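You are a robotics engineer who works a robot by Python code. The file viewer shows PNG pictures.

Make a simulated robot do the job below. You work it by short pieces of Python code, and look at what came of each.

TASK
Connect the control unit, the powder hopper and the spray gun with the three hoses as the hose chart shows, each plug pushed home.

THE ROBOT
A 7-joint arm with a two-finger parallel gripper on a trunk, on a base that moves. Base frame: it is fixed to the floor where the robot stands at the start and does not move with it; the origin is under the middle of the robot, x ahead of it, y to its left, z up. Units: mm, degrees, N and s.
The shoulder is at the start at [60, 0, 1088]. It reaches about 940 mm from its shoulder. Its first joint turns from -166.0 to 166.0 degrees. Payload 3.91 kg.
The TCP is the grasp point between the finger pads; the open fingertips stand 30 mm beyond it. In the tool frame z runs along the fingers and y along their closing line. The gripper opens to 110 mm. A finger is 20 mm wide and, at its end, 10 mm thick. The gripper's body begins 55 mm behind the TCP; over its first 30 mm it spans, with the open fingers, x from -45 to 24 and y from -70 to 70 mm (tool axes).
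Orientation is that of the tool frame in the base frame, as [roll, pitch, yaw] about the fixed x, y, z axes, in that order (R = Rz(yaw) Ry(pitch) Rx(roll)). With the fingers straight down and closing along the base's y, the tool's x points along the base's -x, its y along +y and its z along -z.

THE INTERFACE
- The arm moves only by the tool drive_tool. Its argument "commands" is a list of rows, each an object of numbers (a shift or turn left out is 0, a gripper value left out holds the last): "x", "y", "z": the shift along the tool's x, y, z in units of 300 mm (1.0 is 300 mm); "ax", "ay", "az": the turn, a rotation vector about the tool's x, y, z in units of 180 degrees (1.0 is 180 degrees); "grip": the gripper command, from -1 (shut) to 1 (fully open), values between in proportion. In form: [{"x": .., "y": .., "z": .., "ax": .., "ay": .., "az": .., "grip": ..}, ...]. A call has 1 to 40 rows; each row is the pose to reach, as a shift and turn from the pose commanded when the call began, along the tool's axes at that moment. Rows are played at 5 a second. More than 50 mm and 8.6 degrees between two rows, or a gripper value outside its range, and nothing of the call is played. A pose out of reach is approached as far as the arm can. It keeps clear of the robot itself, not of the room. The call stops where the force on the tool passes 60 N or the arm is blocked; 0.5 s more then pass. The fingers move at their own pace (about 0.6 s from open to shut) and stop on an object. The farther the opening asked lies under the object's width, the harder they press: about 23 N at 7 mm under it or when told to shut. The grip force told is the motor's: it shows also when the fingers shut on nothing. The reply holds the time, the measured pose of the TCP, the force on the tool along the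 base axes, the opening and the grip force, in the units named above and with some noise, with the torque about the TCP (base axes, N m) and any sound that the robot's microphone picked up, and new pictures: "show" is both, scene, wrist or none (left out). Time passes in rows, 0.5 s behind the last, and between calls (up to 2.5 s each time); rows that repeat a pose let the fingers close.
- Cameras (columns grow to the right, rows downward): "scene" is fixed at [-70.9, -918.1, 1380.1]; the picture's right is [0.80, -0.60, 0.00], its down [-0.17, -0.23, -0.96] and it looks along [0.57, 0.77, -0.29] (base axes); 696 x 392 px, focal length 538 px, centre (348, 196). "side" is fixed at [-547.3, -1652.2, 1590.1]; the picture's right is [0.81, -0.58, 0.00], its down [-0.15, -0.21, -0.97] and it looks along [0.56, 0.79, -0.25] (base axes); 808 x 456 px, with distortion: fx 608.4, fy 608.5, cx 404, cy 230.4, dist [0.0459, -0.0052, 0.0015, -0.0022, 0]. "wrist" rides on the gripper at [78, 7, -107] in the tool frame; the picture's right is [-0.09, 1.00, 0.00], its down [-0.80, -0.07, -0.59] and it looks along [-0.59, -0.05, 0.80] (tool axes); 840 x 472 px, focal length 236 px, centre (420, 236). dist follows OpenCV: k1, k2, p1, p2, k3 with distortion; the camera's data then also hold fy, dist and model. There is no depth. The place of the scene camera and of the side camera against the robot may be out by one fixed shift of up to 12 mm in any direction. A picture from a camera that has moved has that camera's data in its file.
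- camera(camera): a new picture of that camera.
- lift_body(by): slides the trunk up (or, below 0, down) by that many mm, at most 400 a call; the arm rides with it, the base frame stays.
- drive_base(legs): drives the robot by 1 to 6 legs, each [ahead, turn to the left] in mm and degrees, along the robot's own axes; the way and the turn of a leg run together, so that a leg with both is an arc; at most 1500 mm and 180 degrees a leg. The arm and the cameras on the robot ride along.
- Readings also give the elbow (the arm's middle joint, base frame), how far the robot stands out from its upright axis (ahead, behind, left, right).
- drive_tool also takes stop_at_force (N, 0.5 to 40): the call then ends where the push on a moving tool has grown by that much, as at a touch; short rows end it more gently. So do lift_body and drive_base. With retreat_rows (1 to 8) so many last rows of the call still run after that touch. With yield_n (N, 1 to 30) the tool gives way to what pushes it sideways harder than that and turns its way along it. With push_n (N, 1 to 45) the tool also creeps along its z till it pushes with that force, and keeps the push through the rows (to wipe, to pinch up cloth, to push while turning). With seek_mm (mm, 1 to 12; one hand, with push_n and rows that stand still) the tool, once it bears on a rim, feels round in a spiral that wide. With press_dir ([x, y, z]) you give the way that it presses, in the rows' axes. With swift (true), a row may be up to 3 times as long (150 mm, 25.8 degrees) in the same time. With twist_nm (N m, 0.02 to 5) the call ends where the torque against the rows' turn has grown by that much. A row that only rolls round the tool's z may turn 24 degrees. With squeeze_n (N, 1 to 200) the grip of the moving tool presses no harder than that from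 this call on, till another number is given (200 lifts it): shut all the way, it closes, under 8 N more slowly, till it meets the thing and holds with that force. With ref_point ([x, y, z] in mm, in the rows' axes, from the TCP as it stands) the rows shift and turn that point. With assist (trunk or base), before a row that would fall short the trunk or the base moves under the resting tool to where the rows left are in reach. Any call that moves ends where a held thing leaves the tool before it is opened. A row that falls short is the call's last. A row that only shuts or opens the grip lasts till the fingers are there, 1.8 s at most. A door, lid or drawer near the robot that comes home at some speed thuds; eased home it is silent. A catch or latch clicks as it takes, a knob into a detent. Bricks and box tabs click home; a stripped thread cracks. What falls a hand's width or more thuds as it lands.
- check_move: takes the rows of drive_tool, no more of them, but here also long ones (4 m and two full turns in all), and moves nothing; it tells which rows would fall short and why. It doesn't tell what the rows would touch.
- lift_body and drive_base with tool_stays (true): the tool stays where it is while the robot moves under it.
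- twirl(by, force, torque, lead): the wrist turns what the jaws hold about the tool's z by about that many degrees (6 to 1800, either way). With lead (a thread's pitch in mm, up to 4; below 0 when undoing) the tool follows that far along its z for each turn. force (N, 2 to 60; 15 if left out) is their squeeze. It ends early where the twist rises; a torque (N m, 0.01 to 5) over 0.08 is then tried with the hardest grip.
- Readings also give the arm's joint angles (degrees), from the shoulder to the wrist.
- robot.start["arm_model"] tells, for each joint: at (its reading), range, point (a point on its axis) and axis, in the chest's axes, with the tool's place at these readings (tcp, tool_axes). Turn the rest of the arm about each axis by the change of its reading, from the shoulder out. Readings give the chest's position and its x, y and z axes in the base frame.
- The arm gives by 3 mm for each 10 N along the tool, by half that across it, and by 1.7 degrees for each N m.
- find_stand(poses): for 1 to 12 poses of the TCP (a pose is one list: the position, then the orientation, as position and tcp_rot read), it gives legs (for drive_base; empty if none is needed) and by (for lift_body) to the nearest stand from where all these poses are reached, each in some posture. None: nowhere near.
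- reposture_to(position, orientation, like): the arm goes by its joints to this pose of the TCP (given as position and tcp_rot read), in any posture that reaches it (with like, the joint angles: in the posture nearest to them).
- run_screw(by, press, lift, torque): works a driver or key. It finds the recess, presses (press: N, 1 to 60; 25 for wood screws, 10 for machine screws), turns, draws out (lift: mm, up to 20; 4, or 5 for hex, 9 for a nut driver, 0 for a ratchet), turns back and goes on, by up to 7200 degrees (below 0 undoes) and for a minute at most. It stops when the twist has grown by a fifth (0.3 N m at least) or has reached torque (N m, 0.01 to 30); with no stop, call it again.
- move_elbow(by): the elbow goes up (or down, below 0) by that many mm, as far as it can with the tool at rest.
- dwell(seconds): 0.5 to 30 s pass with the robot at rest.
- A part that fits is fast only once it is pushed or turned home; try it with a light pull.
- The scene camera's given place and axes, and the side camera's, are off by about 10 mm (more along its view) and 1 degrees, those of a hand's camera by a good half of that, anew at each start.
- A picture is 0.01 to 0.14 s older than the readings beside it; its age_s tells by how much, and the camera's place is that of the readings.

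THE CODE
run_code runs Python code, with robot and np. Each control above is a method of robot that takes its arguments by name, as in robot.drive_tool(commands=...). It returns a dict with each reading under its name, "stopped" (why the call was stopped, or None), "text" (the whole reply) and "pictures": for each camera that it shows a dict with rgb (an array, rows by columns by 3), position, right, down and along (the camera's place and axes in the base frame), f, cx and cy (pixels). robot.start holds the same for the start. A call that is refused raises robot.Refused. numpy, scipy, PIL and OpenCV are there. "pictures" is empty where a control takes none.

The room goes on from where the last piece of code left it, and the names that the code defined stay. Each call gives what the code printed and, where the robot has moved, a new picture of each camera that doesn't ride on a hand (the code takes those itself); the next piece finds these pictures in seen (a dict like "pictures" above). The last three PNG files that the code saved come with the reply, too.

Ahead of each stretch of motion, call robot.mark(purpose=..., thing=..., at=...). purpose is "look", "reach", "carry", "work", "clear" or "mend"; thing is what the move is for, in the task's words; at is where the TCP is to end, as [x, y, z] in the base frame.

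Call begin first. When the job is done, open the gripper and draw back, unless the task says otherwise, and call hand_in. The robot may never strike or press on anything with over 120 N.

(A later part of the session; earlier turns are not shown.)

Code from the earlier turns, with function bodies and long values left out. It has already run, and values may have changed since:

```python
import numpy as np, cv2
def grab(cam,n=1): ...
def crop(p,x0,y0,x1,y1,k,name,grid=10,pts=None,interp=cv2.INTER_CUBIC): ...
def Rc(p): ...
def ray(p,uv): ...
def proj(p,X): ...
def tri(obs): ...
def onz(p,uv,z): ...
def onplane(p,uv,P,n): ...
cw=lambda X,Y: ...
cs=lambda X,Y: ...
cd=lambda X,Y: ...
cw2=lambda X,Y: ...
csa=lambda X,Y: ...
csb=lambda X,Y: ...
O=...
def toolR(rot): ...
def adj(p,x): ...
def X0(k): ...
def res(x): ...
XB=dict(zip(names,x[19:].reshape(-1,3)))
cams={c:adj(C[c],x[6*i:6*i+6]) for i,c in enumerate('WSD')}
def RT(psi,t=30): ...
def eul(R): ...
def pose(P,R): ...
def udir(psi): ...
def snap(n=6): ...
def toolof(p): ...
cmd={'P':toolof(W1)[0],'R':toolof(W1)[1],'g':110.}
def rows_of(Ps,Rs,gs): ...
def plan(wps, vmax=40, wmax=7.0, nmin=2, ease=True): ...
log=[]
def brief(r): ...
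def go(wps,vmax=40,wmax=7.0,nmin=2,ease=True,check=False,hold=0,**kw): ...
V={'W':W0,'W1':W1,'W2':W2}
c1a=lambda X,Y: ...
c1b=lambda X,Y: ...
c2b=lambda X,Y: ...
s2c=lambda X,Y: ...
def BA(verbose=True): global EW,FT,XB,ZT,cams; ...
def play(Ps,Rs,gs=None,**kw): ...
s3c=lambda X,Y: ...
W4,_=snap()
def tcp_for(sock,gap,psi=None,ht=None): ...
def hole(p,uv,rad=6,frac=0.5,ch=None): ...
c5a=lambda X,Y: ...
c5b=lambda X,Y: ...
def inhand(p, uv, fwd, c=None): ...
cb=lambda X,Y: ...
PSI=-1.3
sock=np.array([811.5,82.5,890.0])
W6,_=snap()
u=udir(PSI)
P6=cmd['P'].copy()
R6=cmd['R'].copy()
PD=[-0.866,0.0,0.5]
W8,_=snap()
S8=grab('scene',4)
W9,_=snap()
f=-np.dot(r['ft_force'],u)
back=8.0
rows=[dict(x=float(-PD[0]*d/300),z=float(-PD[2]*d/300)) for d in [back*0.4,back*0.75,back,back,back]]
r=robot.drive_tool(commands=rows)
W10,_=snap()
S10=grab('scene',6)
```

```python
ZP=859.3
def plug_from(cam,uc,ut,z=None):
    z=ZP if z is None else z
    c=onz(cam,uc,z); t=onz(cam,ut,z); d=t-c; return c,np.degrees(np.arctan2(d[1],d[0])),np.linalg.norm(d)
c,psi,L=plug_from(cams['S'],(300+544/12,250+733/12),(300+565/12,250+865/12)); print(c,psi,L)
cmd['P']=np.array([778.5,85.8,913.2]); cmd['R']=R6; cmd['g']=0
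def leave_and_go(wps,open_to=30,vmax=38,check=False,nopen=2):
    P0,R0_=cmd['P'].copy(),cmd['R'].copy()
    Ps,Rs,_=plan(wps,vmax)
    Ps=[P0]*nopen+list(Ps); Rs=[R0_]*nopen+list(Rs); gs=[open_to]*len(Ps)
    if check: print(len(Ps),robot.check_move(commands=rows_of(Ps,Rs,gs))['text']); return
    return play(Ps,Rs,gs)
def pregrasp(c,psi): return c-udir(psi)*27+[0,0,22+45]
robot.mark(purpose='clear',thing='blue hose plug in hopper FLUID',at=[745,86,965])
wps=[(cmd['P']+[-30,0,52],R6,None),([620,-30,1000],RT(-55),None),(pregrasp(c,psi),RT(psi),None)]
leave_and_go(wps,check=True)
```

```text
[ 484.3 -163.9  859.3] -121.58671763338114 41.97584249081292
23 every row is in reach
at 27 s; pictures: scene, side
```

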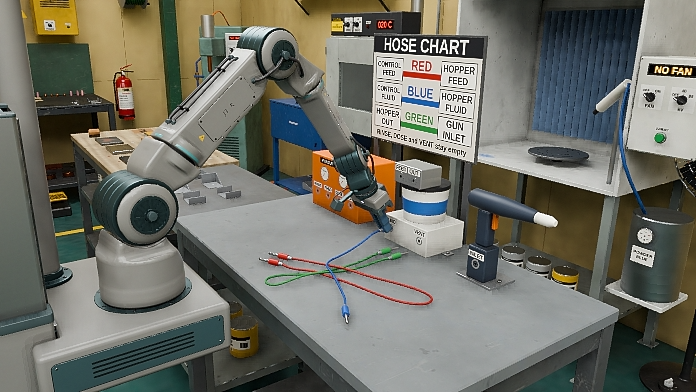

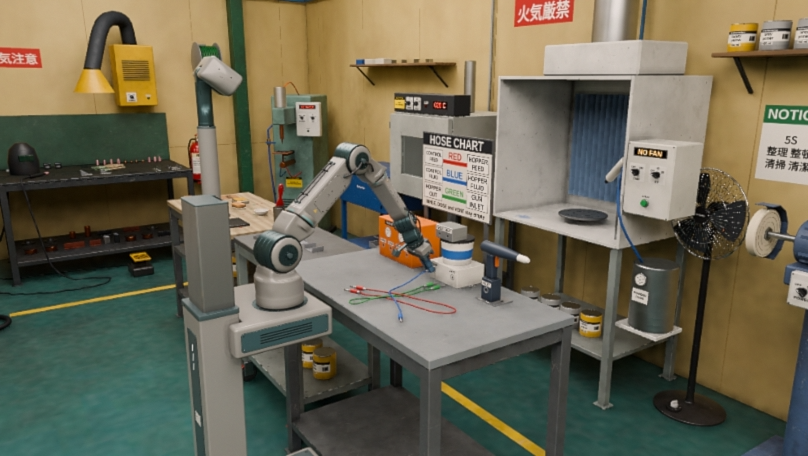

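```python
def release(open_to=30):
    P0,R0_=cmd['P'].copy(),cmd['R'].copy(); z=R0_[:,2]
    return play([P0,P0,P0-z*8,P0-z*28,P0-z*55],[R0_]*5,[open_to]*5)
release()
robot.mark(purpose='reach',thing='blue hose second plug',at=[float(v) for v in c-udir(psi)*15+[0,0,22]])
r=go([([640,-10,995],RT(-50),None),(pregrasp(c,psi),RT(psi),None)],vmax=38)
W11,_=snap(); print(toolof(W11)[0],eul(toolof(W11)[1]),cmd['P'])
S11=grab('scene',4)
crop(W11,370,120,470,230,10,'b.png')
crop(S11,355,205,430,260,14,'c.png')
```

```text
{'stopped': None, 'time_s': 29.4, 'position': [749.7, 84.7, 961.8], 'tcp_rot': [179.9, 30.0, 179.0], 'ft_force': [0.1, 0.6, -0.2], 'wrist_torque': [0.02, -0.03, -0.02], 'opening': 30.1, 'gripper_force': 0.1, 'joint angles': [-4.5, 34.8, 7.1, 104.5, -39.6, 14.3, 46.5], 'trunk travel left (down, up)': [-533.0, 77.0]}
["joints allow a turn about the tool's z of: [220.0, -240.0]"]
{'stopped': None, 'time_s': 33.9, 'position': [497.0, -141.6, 926.4], 'tcp_rot': [-179.9, 29.9, 58.1], 'ft_force': [-0.4, 0.4, -0.2], 'wrist_torque': [0.03, 0.03, 0.01], 'opening': 30.1, 'gripper_force': 0.1, 'joint angles': [-21.3, 33.8, -34.6, 125.0, -15.0, 38.7, 124.1], 'trunk travel left (down, up)': [-533.0, 77.0]}
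["joints allow a turn about the tool's z of: [120.0, -340.0]"]
[ 497.5 -143.2  928.2] [-179.9   30.1   58.2] [ 498.5 -140.9  926.3]
at 34 s; pictures: scene, side, b.png, c.png
```

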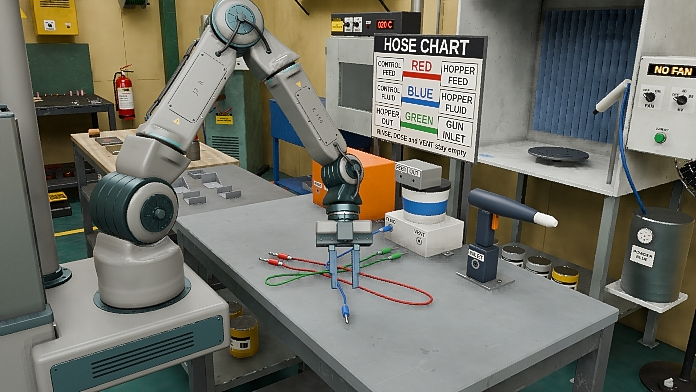

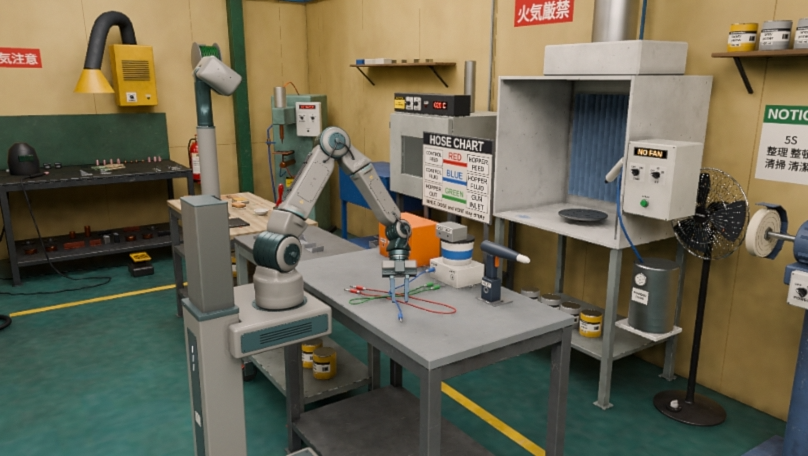

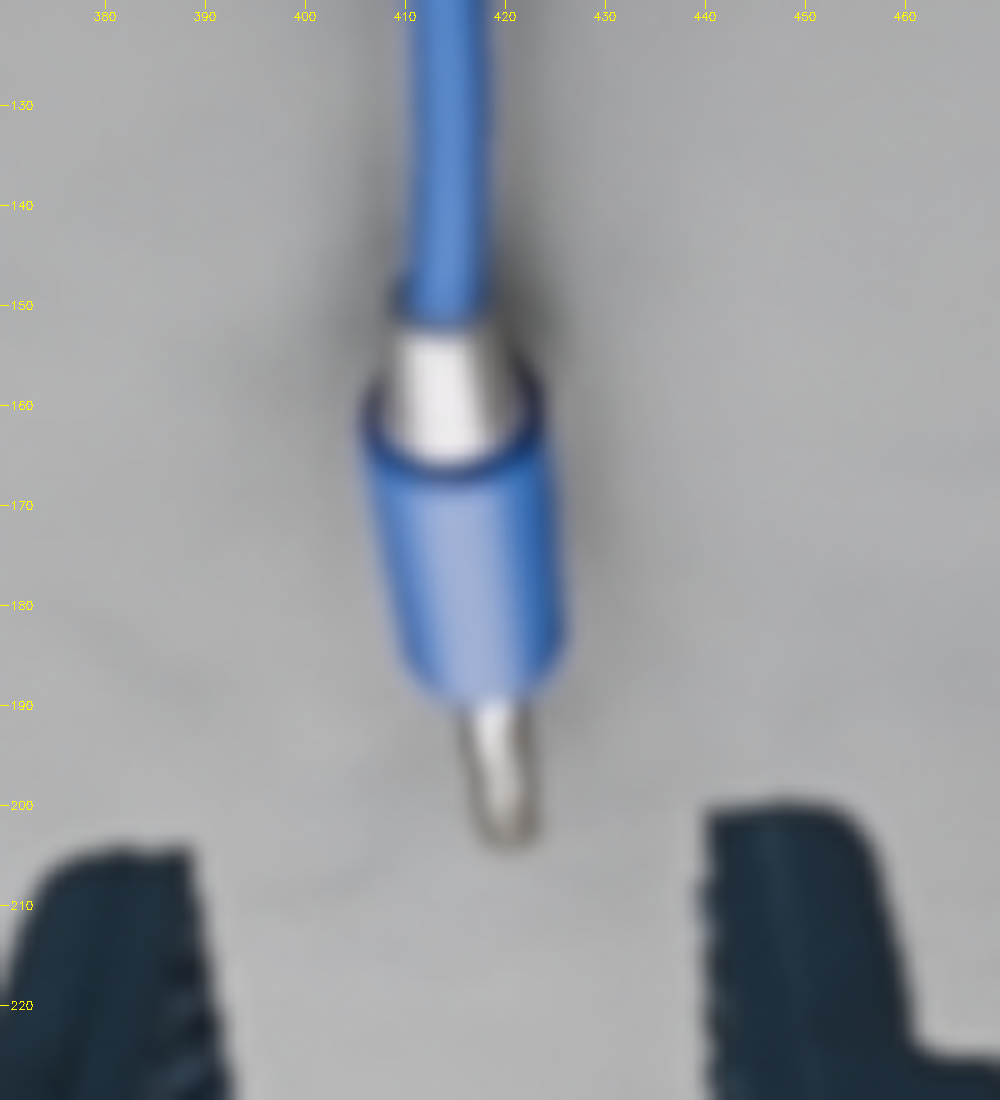

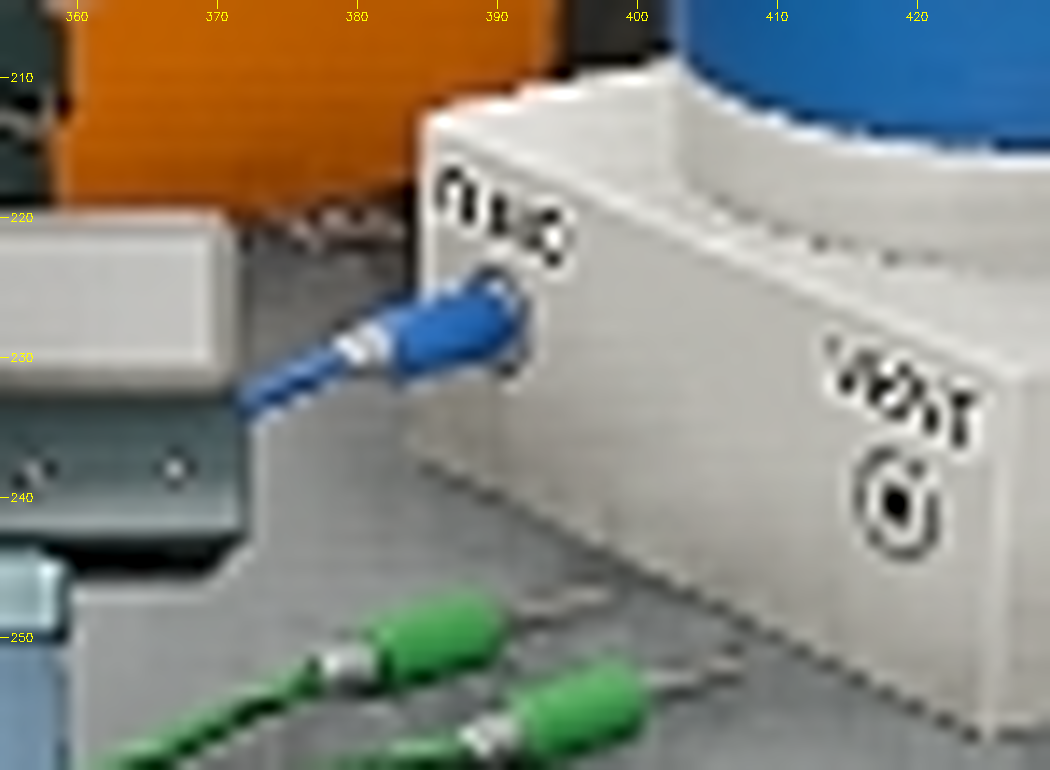

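```python
BIAS=np.array([0.8,-0.4,1.0])
def best(W,r):
    # camera moved onto the mean of both readings of the pose
    Pw,Rw=toolof(W); Pb=(Pw+np.array(r['position'])+BIAS)/2
    c=adj(W,EW); c['position']=c['position']+Pb-Pw
    return c,Pb,Rw
def plug_w(c,rear,front,tip,z=None):
    z=ZP if z is None else z
    a=onz(c,rear,z+7); b=onz(c,front,z+7); t=onz(c,tip,z+1.5); d=t-a
    return a,b,t,np.degrees(np.arctan2(d[1],d[0]))
c4_,P4_,R4_=best(W4,log[2]); a,b,t,ps=plug_w(c4_,(414,217),(417,236.2),(420.6,245.0))
F=R4_@RT(0).T; print('ref',F.T@(a-P4_),F.T@(b-P4_),F.T@(t-P4_),ps,P4_)
cb=lambda X,Y:(370+X/10,120+Y/10)
cw_,Pb,Rb=best(W11,r); a,b,t,ps=plug_w(cw_,cb(448,483),cb(480,706),cb(510,845))
print(a,b,t,ps,np.linalg.norm(b-a),np.linalg.norm(t-a),Pb)
```

```text
ref [ -0.   -0.4 -15.9] [ 26.6  -0.9 -15.8] [ 56.3  -0.3 -21.3] -89.95480842207355 [ 485.7 -205.4  882.2]
[ 490.6 -153.9  866.3] [ 476.6 -176.7  866.3] [ 461.2 -202.6  860.8] -121.17359638721553 26.73622060806116 57.158821761504974 [ 497.7 -142.6  927.8]
at 34 s; pictures: none, as the robot has not moved
```

```python
def grasp(a,ps,Pb,Rb,zg=882.2,fwd=0.0):
    off=cmd['P']-Pb
    dpsi=eul(cmd['R'])[2]-eul(Rb)[2]; dpsi=(dpsi+180)%360-180
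    G=a+udir(ps+90)*0.4-udir(ps)*fwd; G[2]=zg; G=G+off; Rg=RT(ps+dpsi)
    Ps,Rs,_=plan([(G+[0,0,20]-udir(ps)*2,Rg,None),(G,Rg,None)],vmax=11)
    Ps=list(Ps)+[G]*4; Rs=list(Rs)+[Rg]*4; gs=[cmd['g']]*(len(Ps)-3)+[0]*3
    return play(Ps,Rs,gs)
r=grasp(a,ps,Pb,Rb)
W12,_=snap(); print(toolof(W12)[0],eul(toolof(W12)[1]))
crop(W12,370,170,470,270,10,'b.png',pts=np.array([(414,217),(417,236.2),(420.6,245.0)])-0.5)
```

```text
{'stopped': None, 'time_s': 36.6, 'position': [491.4, -155.0, 881.2], 'tcp_rot': [-179.8, 30.2, 59.3], 'ft_force': [0.5, 0.1, 0.7], 'wrist_torque': [-0.02, -0.01, 0.05], 'opening': 12.5, 'gripper_force': 23.3, 'joint angles': [-18.5, 40.4, -33.1, 125.8, -14.1, 30.9, 123.6], 'trunk travel left (down, up)': [-533.0, 77.0]}
['mean force: [0.24, -0.08, 0.21]', "joints allow a turn about the tool's z of: [120.0, -340.0]"]
[ 491.8 -155.4  882. ] [-179.8   30.3   59.3]
at 37 s; pictures: scene, side, b.png
```

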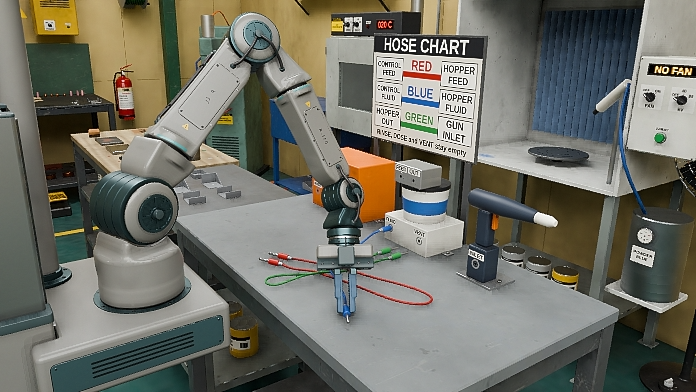

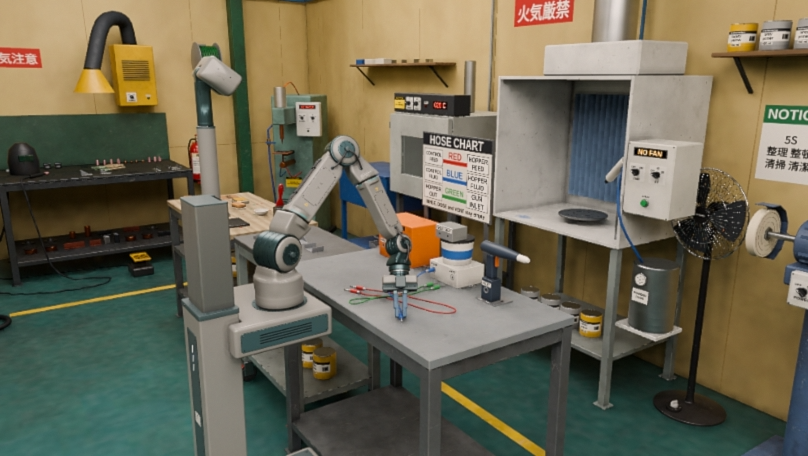

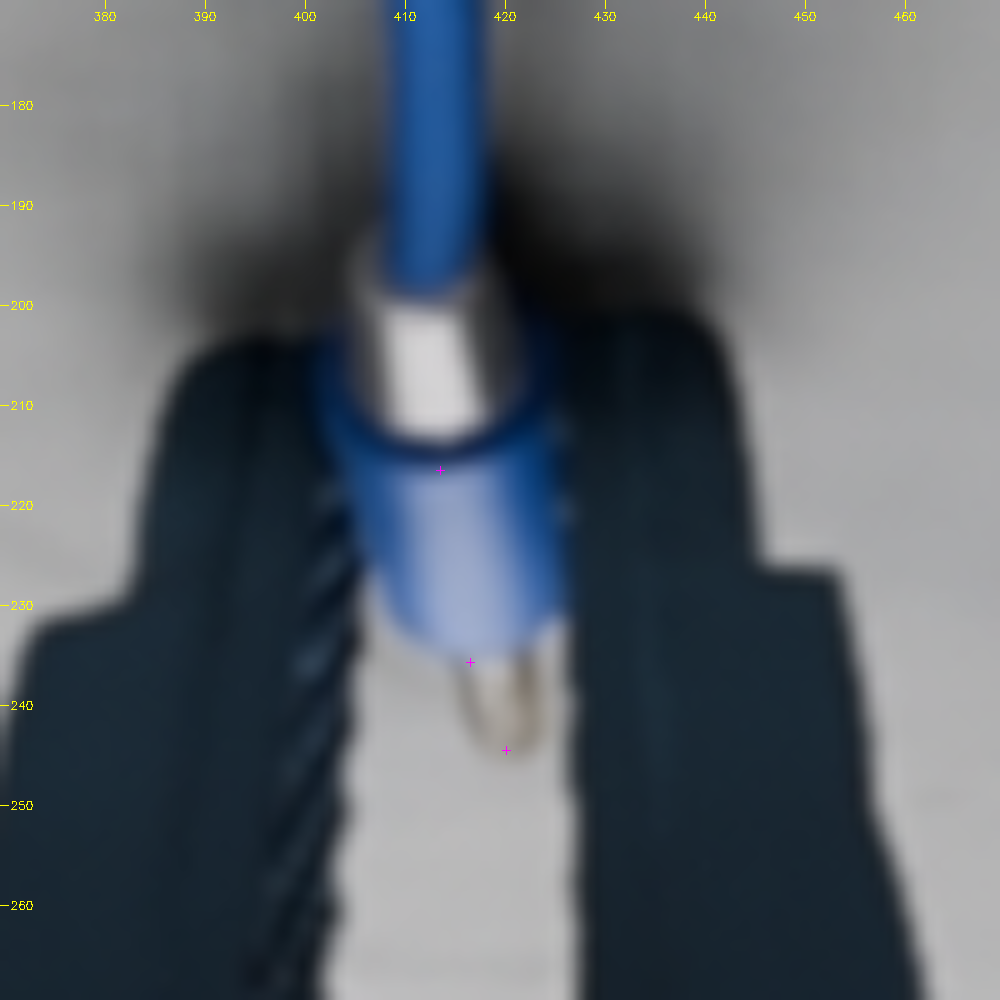

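```python
sock=XB['c4']+[0,0,0.9]
pre=tcp_for(sock,22)
robot.mark(purpose='carry',thing='blue hose plug to control FLUID',at=[float(v) for v in tcp_for(sock,0)])
wps=[(cmd['P']+[4,6,45],RT(-119),None),([540,-90,1030],RT(-90),None),([605,110,1075],RT(-42),None),([670,255,1010],RT(-10),None),(pre,RT(PSI),None)]
Ps=go(wps,vmax=34,check=True)
r=go(wps,vmax=34)
W13,_=snap(); print(toolof(W13)[0],eul(toolof(W13)[1]),cmd['P'])
S13=grab('scene',4)
crop(W13,0,0,840,472,2,'a.png',grid=40)
crop(W13,390,195,450,285,12,'b.png',pts=[proj(adj(W13,EW),sock)-0.5])
crop(S13,240,150,480,360,5,'c.png')
```

```text
23 every row is in reach
{'stopped': None, 'time_s': 41.7, 'position': [735.7, 269.6, 925.7], 'tcp_rot': [-179.8, 29.9, 178.6], 'ft_force': [0.5, -0.2, 0.3], 'wrist_torque': [0.0, -0.02, 0.03], 'opening': 12.5, 'gripper_force': 22.8, 'joint angles': [-33.4, 44.0, -5.5, 93.6, -35.3, 20.2, 62.6], 'trunk travel left (down, up)': [-533.0, 77.0]}
["joints allow a turn about the tool's z of: [190.0, -260.0]"]
[736.  269.7 925.9] [-180.    29.9  178.7] [737.8 271.1 924.6]
at 42 s; pictures: scene, side, a.png, b.png, c.png
```

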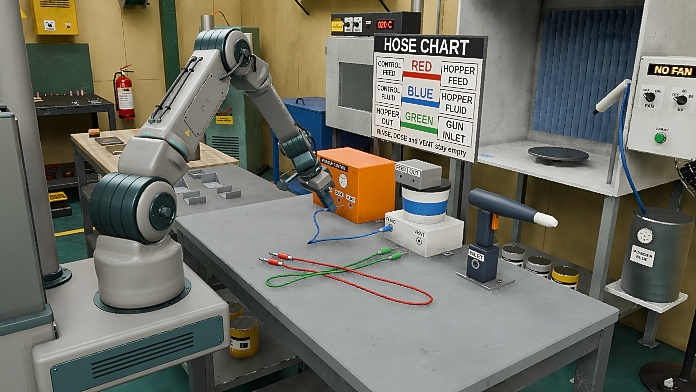

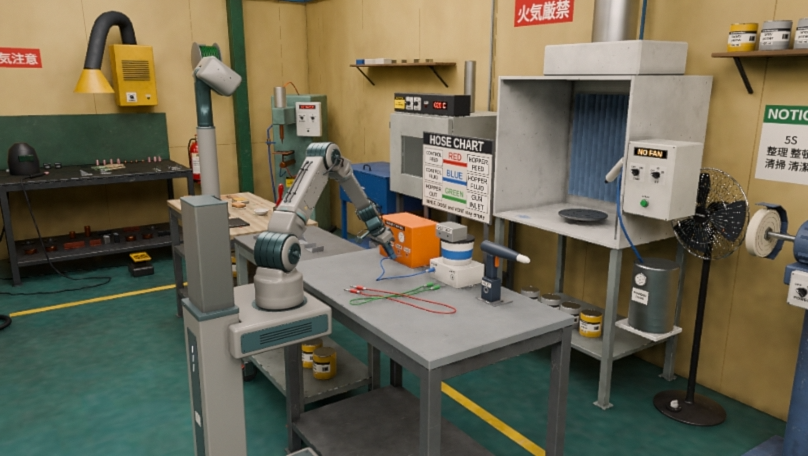

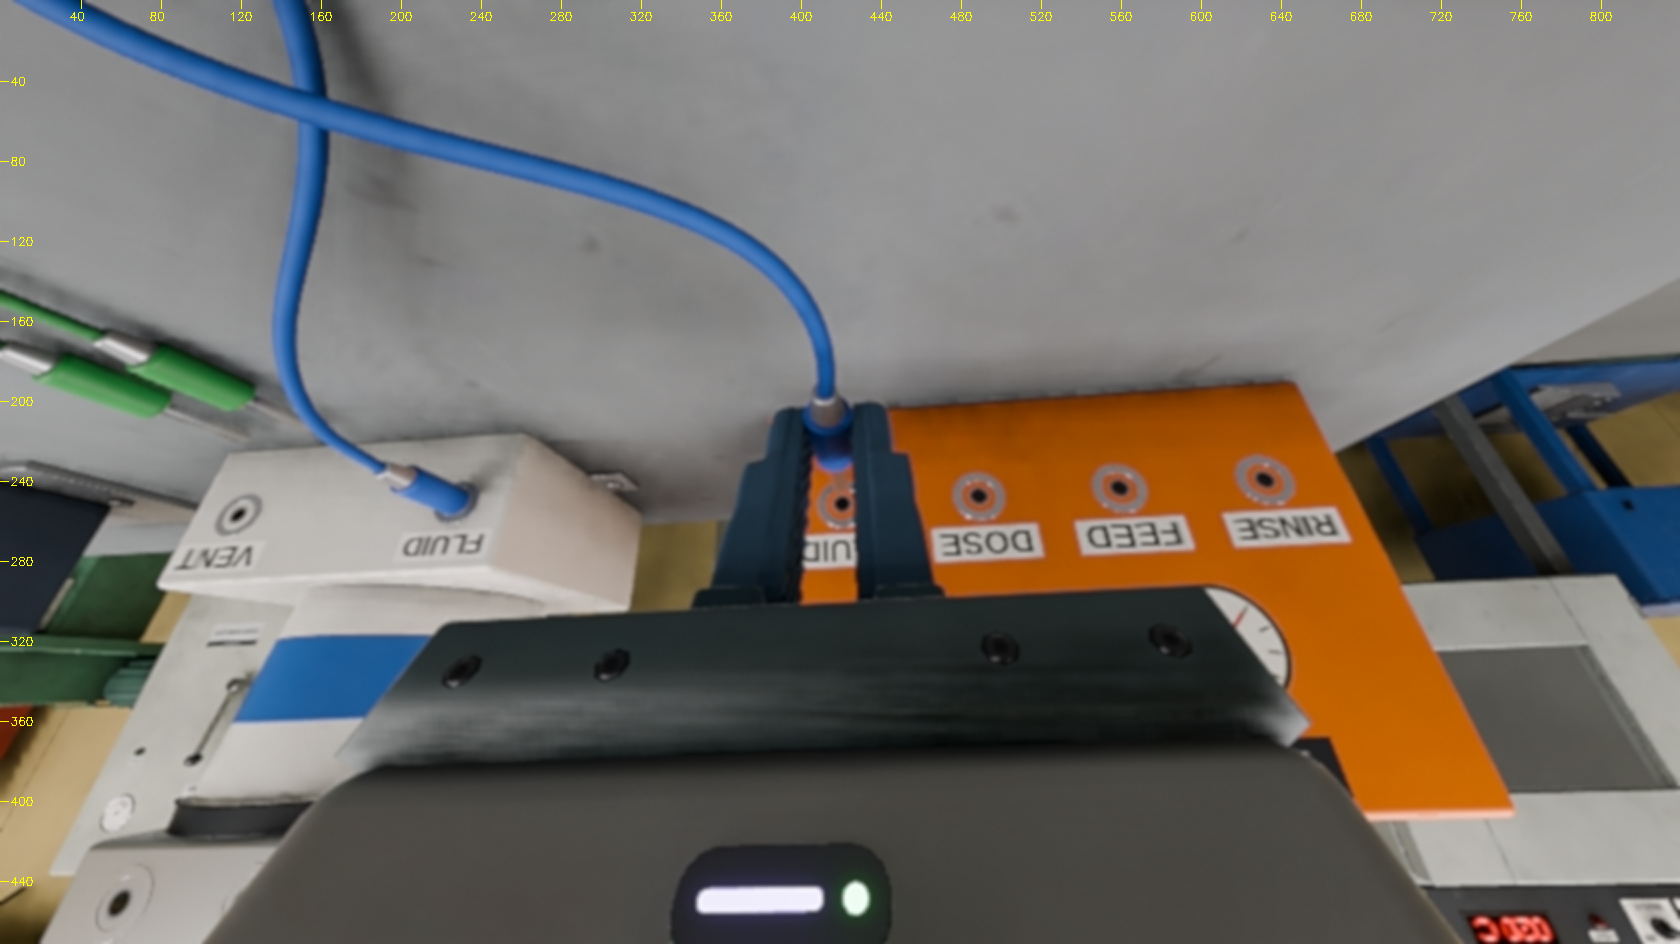

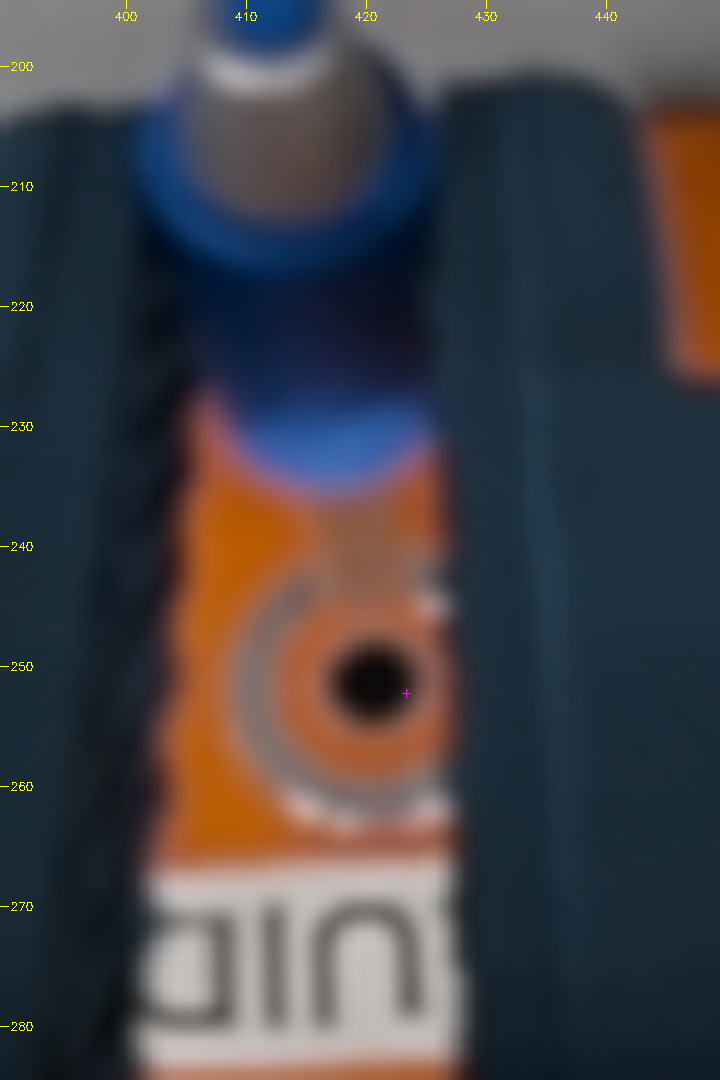

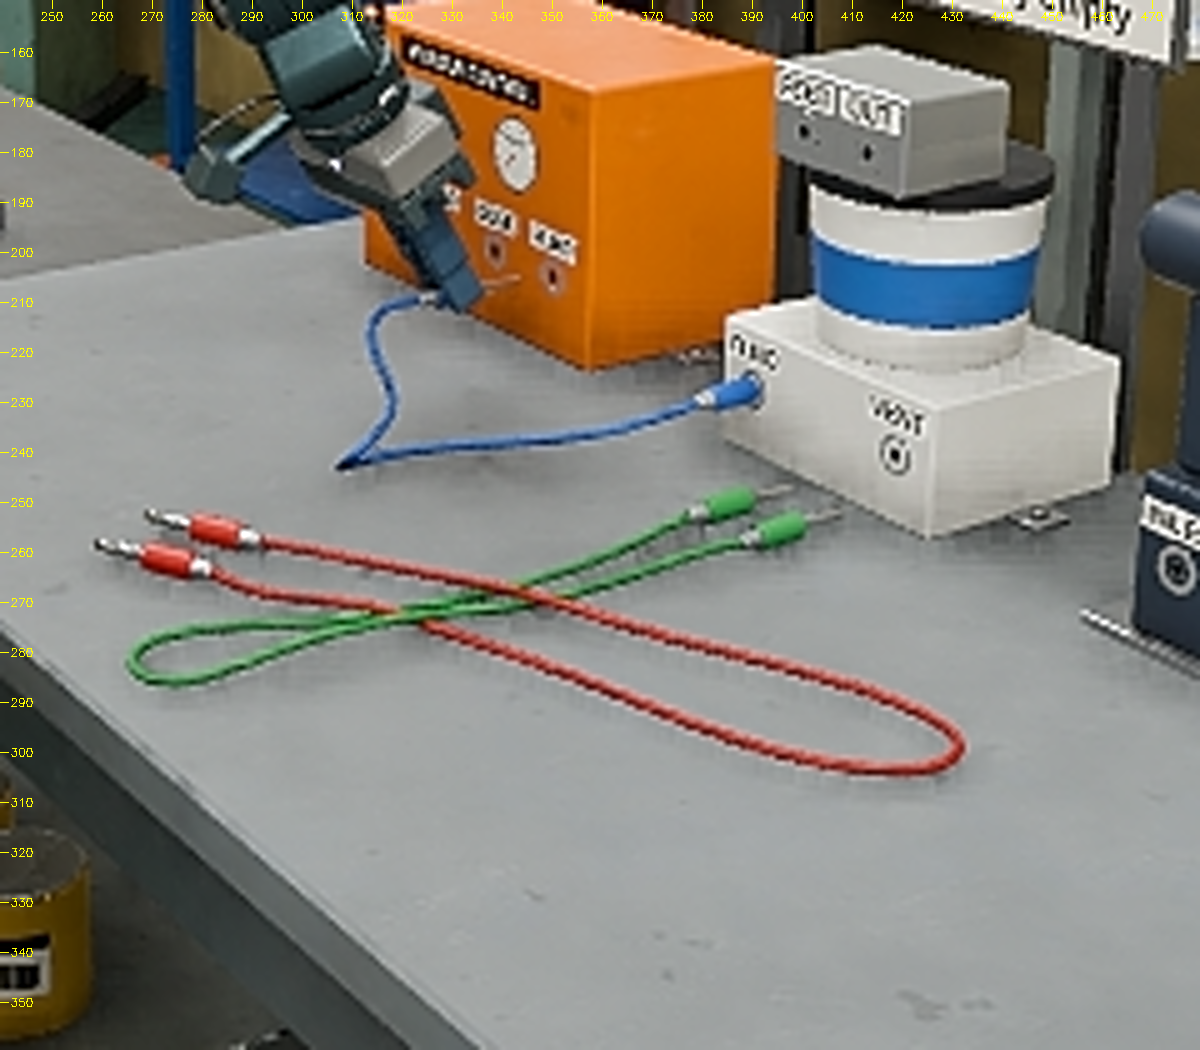

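```python
r13=r
V['W13']=W13
for k,uv,rad in [('c4',(421.1,252),6),('c3',(489.5,248),6),('c2',(559.5,244),6),('c1',(632.5,240),6),('hvent',(119,257.5),6),('hout',(59.5,451.7),9)]:
    h=hole(W13,uv,rad); print(k,h,uv); O[k]['W13']=h
O['cBL']['W13']=(648.5,190.7); O['cTL']['W13']=(757.5,408); O['hBL']['W13']=(263.5,217); O['hBR']['W13']=(114.7,227.5)
BA()
print('ref',inhand(W6,(419.9,246.2),63.9))
cc=cams['W13']; Pw,Rw=toolof(W13); F=Rw@RT(0).T
gap=(F.T@(XB['c4']-(cc['position']-adj(W13,EW)['position'])-Pw))[0]; print(gap,inhand(W13,O['c4']['W13'],gap))
for a_,b_ in [('hfluid','hvent'),('c1','c4'),('hBL','hBR'),('cBL','cBR'),('c1','hvent')]:
    d=XB[a_]-XB[b_]; print(a_,b_,np.degrees(np.arctan2(-d[0],d[1])),np.linalg.norm(d))
```

```text
c4 [421.3 251.9] (421.1, 252)
c3 [489.5 248. ] (489.5, 248)
c2 [559.8 244. ] (559.5, 244)
c1 [632.5 239.9] (632.5, 240)
hvent [119.2 257.5] (119, 257.5)
hout [ 59.7 451.7] (59.5, 451.7)
  res cTL W1 [-1.   0.2]
  fing W W 1 -55.8 [-0.8 -0.9]
  fing S W -1 55.8 [-1.3 -0.1]
cost 51.52731115886179
[[2.39, -3.98, 6.22, 0.46, 0.02, -0.45], [-2.14, 0.77, -8.57, -0.09, -0.25, -0.84], [0.23, 3.67, 10.34, 0.68, -0.32, -0.02]] zt,tip,hw,r [852.   28.4   9.5   6.9] [1.4 1.6 0.2 0.3] sdW [0.4 1.2 1.2 0.1 0.1 0.1]
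b1tip [ 445.6 -265.1  858. ] [0.6 0.8 1.4]
b1 [ 446.  -221.4  858.5] [0.5 0.7 1.3]
b2tip [ 485.6 -264.9  857.9] [0.4 0.8 1.3]
b2 [ 485.8 -221.5  858.8] [0.4 0.7 1.3]
r1tip [465.  159.2 858.6] [1.1 1.4 1.7]
r1 [482.  121.1 859.1] [1.1 1.3 1.6]
r2tip [501.4 177.6 858.6] [1.2 1.5 1.7]
r2 [518.  138.7 859.1] [1.1 1.4 1.6]
g1f [726.7  23.9 858.7] [1.8 1.6 1.6]
g2f [728.1 -15.6 859. ] [1.8 1.6 1.6]
g1 [748.3  23.9 858.9] [1.7 1.5 1.6]
g2 [749.2 -15.6 858.7] [1.7 1.5 1.6]
c1 [822.1 447.3 900.2] [1.6 1.3 1.5]
c2 [820.5 386.9 900.2] [1.4 1.  1.5]
c3 [819.  326.7 900.2] [1.3 0.8 1.5]
c4 [817.5 266.5 900.2] [1.2 0.7 1.5]
cTL [ 823.4  479.  1019.5] [1.5 1.5 1.6]
cBL [823.  479.9 852.5] [1.5 1.5 1.5]
cTLb [ 966.5  482.9 1019.4] [2.7 2.4 1.6]
cTR [ 817.4  232.2 1019.4] [1.6 1.4 1.6]
cBR [817.3 232.4 852.6] [1.5 1.  1.6]
hfeed [ 811.7   50.6 1036.2] [1.6 2.2 1.4]
hout [ 810.6    2.3 1036.2] [1.  1.2 1.4]
hfluid [812.8  82.4 888.2] [1.2 0.7 1.5]
hvent [809.7 -29.5 888.2] [1.  0.8 1.4]
inlet [ 805.2 -212.9  895.5] [1.1 1.1 1.5]
hBL [813.7 107.9 852.4] [1.1 0.9 1.5]
hBR [810.3 -55.1 852.6] [1.  0.9 1.5]
hTL [813.6 108.  920.6] [1.3 1.2 1.7]
hTR [810.3 -55.1 920.6] [1.3 1.2 1.7]
tBR [ 810.1  -23.1 1018.9] [1.4 2.2 1.9]
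tTR [ 810.2  -23.1 1068.8] [1.7 2.2 1.8]
gBL [ 806.9 -188.4  857. ] [1.9 1.4 1.9]
gBR [ 805.4 -236.9  858.6] [1.8 1.4 1.9]
tabFR [ 378.  -448.5  852. ] [0.9 1.3 1.5]
b2rear [ 485.9 -207.8  859.9] [0.4 0.9 1.3]
p5 [777.1  85.6 884.1] [1.8 0.7 1.6]
ref [ 63.9  -1.4 -23.9]
81.77607162248886 [ 81.8  -1.4 -25.5]
hfluid hvent -1.5582287556147818 111.90457129632563
c1 c4 -1.4580389116457688 180.85449920067884
hBL hBR -1.1862745840671565 163.04357307606816
cBL cBR -1.3065202673609084 247.5677380787642
c1 hvent -1.4905386670367091 477.1269280090238
at 42 s; pictures: none, as the robot has not moved
```

```python
PSI=-1.4
def enter(gap,dl,dz,depth=16,stop=10):
    u=udir(PSI); l=udir(PSI+90); P0=cmd['P'].copy(); R_=cmd['R'].copy()
    ds=list(np.linspace(0,gap-4,max(2,int(np.ceil((gap-4)/4.5)))+1)[1:]); n1=len(ds)
    ds+=list(np.linspace(gap-4,gap+depth,9)[1:])
    Ps=[P0+u*d+(l*dl+np.array([0,0,dz]))*min(1,(i+1)/max(1,n1-1)) for i,d in enumerate(ds)]
    return play(Ps,[R_]*len(Ps),stop_at_force=stop)
def press(n=13,F=20):
    r=robot.drive_tool(commands=[dict(x=0.0)]*n,push_n=F,press_dir=PD); log.append(r); brief(r); return r
robot.mark(purpose='work',thing='blue hose plug into control FLUID',at=[float(v) for v in tcp_for(XB['c4'],-29)])
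P13=best(W13,r13)[1]
r=enter(22.9,0.0,-1.3); Pc_in=cmd['P'].copy(); Rc_in=cmd['R'].copy()
print('travel',(np.array(r['position'])+BIAS-P13)@udir(PSI))
Wa,_=snap(3); crop(Wa,390,195,450,285,10,'a.png')
if r['stopped'] is None and abs(r['ft_force'][0])<6:
    r=press(); print('travel',(np.array(r['position'])+BIAS-P13)@udir(PSI))
    W14,_=snap(); print(toolof(W14)[0]); crop(W14,390,195,450,285,10,'b.png')
```

```text
{'stopped': None, 'time_s': 44.7, 'position': [774.8, 267.8, 924.3], 'tcp_rot': [-179.9, 29.8, 178.4], 'ft_force': [-2.9, -2.1, -0.7], 'wrist_torque': [-0.07, 0.09, -0.1], 'opening': 12.5, 'gripper_force': 23.2, 'joint angles': [-28.7, 48.0, -1.7, 85.3, -33.4, 23.9, 57.5], 'trunk travel left (down, up)': [-533.0, 77.0]}
["joints allow a turn about the tool's z of: [180.0, -250.0]"]
travel 39.37548245084891
{'stopped': None, 'time_s': 47.6, 'position': [789.6, 268.2, 924.1], 'tcp_rot': [-179.6, 29.4, 178.6], 'ft_force': [-18.7, -5.5, 3.5], 'wrist_torque': [-0.16, 0.25, -0.13], 'opening': 12.5, 'gripper_force': 22.7, 'joint angles': [-26.7, 50.1, 0.2, 80.8, -32.4, 26.6, 54.6], 'trunk travel left (down, up)': [-533.0, 77.0]}
['mean force: [-11.29, -4.1, 2.36]', "joints allow a turn about the tool's z of: [180.0, -250.0]", 'heard: snap']
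travel 54.16129162834943
[790.6 268.5 925. ]
at 48 s; pictures: scene, side, a.png, b.png
```

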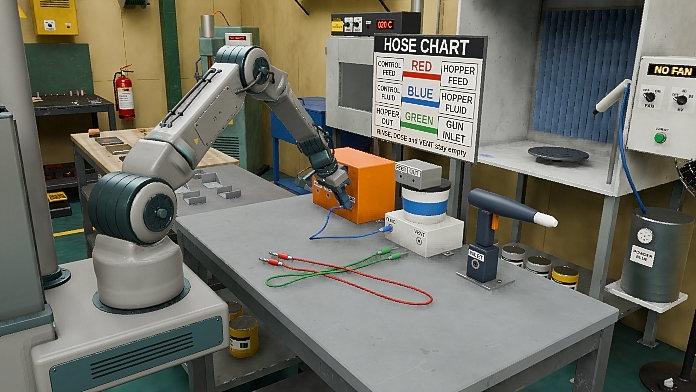

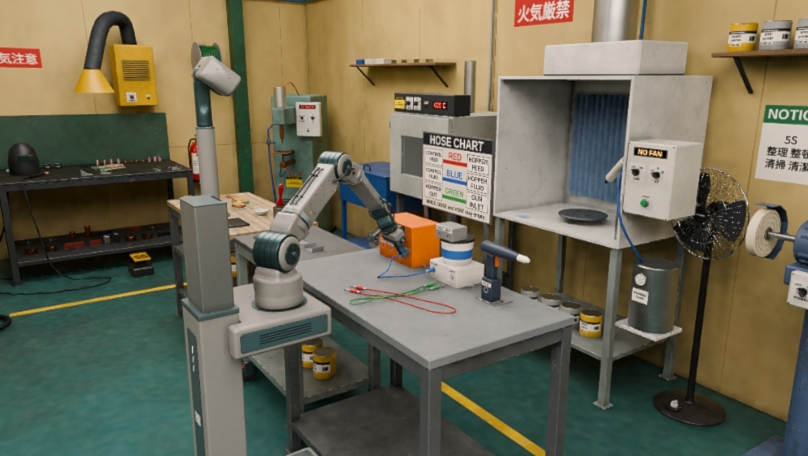

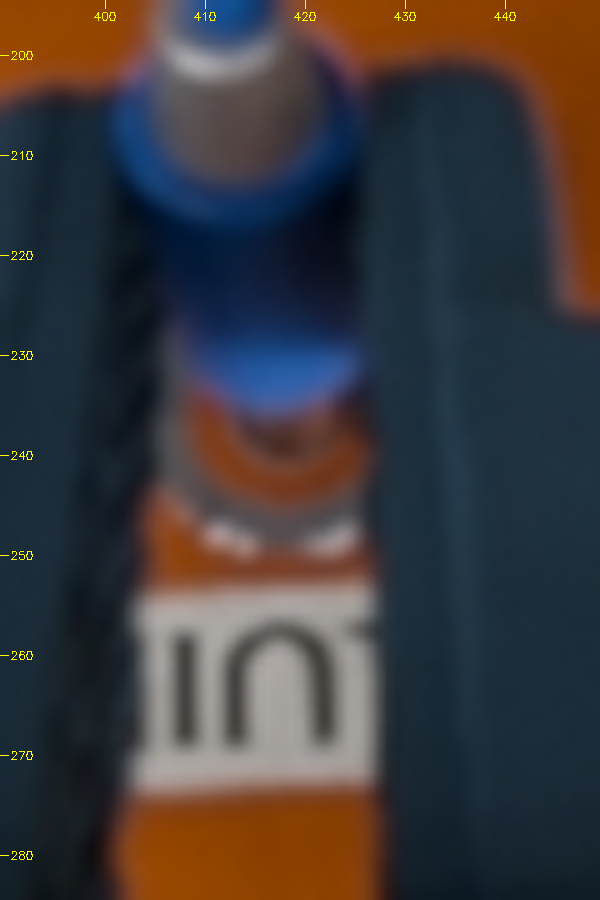

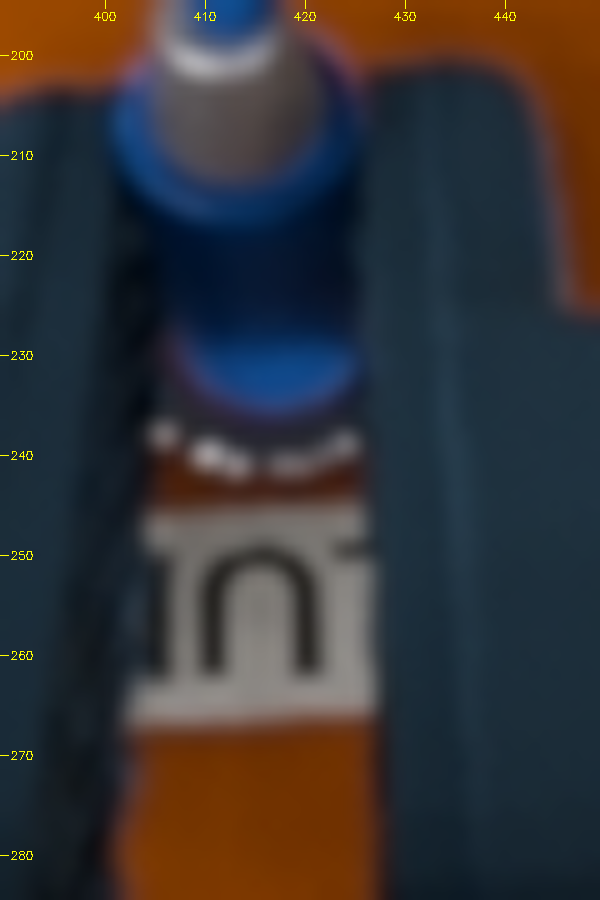

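```python
def pull(back=11.5):
    rows=[dict(x=float(-PD[0]*d/300),z=float(-PD[2]*d/300)) for d in [back*0.35,back*0.7,back,back,back]]
    r=robot.drive_tool(commands=rows); log.append(r); brief(r)
    f=np.dot(r['ft_force'],udir(PSI))
    along=(np.array(r['position'])+BIAS-Pc_in)@udir(PSI)
    cmd['P']=Pc_in+udir(PSI)*(along+1.2-0.42*f); cmd['R']=Rc_in; cmd['g']=0
    return r
r=pull(); print('travel',(np.array(r['position'])+BIAS-P13)@udir(PSI))
W15,_=snap(); print(toolof(W15)[0]); crop(W15,390,195,450,285,10,'b.png')
S15=grab('scene',6)
crop(S15,360,235,420,270,20,'c.png',pts=proj(cams['S'],np.array([XB['g1'],XB['g2']]))-0.5)
```

```text
{'stopped': None, 'time_s': 48.8, 'position': [788.2, 268.5, 923.7], 'tcp_rot': [179.9, 30.4, 178.4], 'ft_force': [8.6, -1.8, -0.5], 'wrist_torque': [-0.08, -0.12, -0.07], 'opening': 12.5, 'gripper_force': 23.1, 'joint angles': [-27.9, 49.3, -1.3, 82.6, -33.0, 24.5, 56.1], 'trunk travel left (down, up)': [-533.0, 77.0]}
['mean force: [6.89, -1.24, -0.52]', "joints allow a turn about the tool's z of: [180.0, -250.0]"]
travel 52.75437988920999
[789.7 267.6 924.7]
at 49 s; pictures: scene, side, b.png, c.png
```

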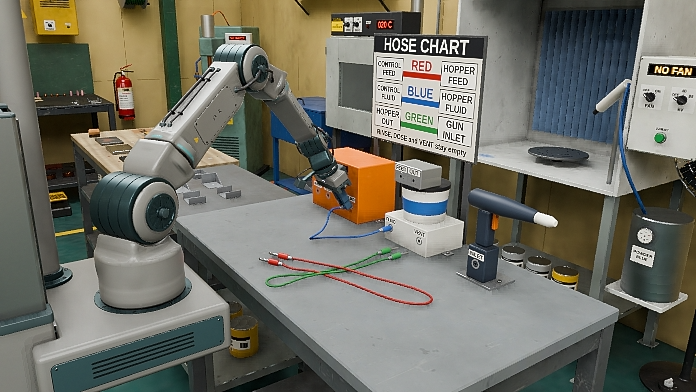

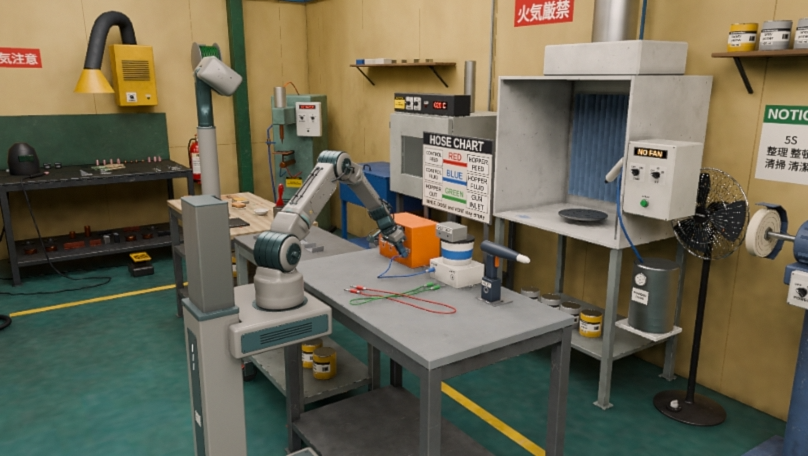

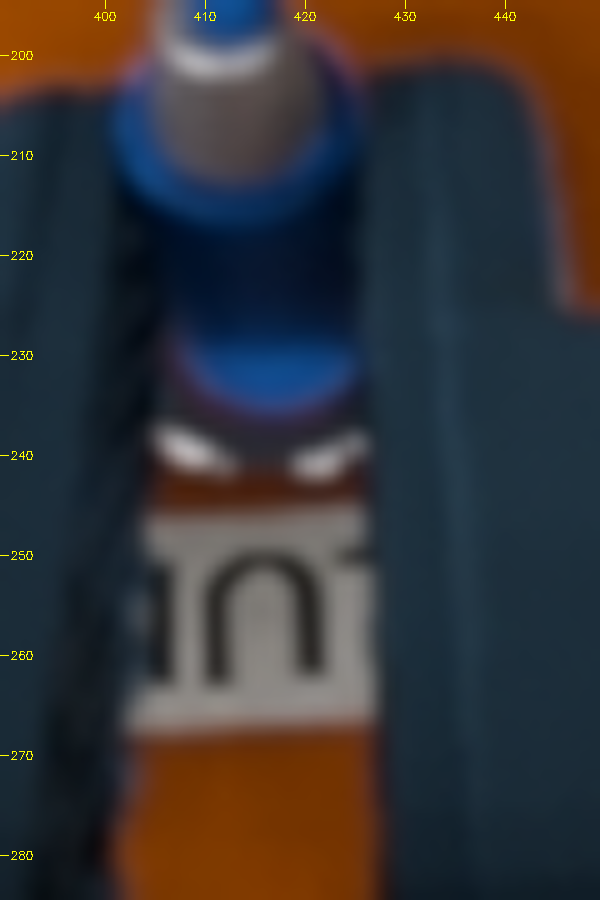

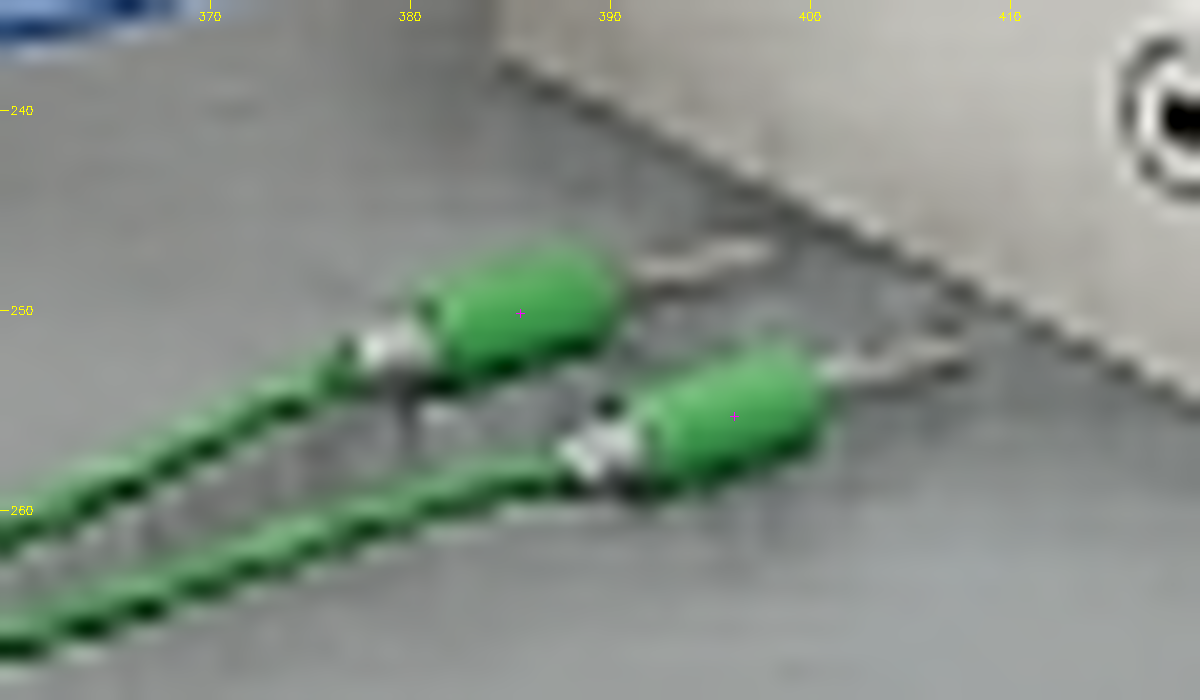

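```python
ZP=858.9
c4_,P4_,R4_=best(W4,log[2]); a,b,t,ps=plug_w(c4_,(414,217),(417,236.2),(420.6,245.0))
F=R4_@RT(0).T; print('ref',F.T@(a-P4_),F.T@(b-P4_),F.T@(t-P4_),ps,P4_)
robot.mark(purpose='clear',thing='blue hose plug in control FLUID',at=[float(v) for v in cmd['P']-cmd['R'][:,2]*55])
release()
c=XB['g2'].copy(); psi=-3
robot.mark(purpose='reach',thing='green hose plug',at=[float(v) for v in c-udir(psi)*15+[0,0,23]])
r=go([([722,130,985],RT(-2),None),([716,10,955],RT(psi),None),(pregrasp(c,psi),RT(psi),None)],vmax=38)
W16,_=snap(); print(toolof(W16)[0],eul(toolof(W16)[1]),cmd['P'])
S16=grab('scene',4)
crop(W16,0,0,840,472,2,'a.png',grid=40)
crop(W16,370,120,490,230,10,'b.png')
crop(S16,310,180,380,235,14,'c.png')
```

```text
ref [ -0.3  -0.2 -16.3] [ 26.2  -0.8 -16.2] [ 55.9  -0.3 -21.7] -90.08046232681932 [ 485.7 -205.4  882.2]
{'stopped': None, 'time_s': 51.4, 'position': [757.2, 270.7, 970.9], 'tcp_rot': [179.8, 30.0, 178.6], 'ft_force': [0.0, 1.2, 0.1], 'wrist_torque': [-0.04, 0.01, 0.0], 'opening': 29.8, 'gripper_force': 0.0, 'joint angles': [-28.8, 41.8, -0.5, 88.4, -32.0, 26.8, 55.5], 'trunk travel left (down, up)': [-532.0, 78.0]}
["joints allow a turn about the tool's z of: [180.0, -250.0]"]
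{'stopped': None, 'time_s': 54.1, 'position': [721.7, -14.7, 925.7], 'tcp_rot': [-179.8, 30.0, 177.0], 'ft_force': [1.4, 0.1, 0.2], 'wrist_torque': [-0.02, -0.01, -0.03], 'opening': 29.8, 'gripper_force': 0.1, 'joint angles': [2.0, 34.9, 1.3, 112.4, -33.0, 3.2, 34.3], 'trunk travel left (down, up)': [-532.0, 78.0]}
["joints allow a turn about the tool's z of: [240.0, -250.0]"]
[722.9 -14.6 926.5] [-180.    30.   176.9] [722.3 -14.2 925.7]
at 54 s; pictures: scene, side, a.png, b.png, c.png
```

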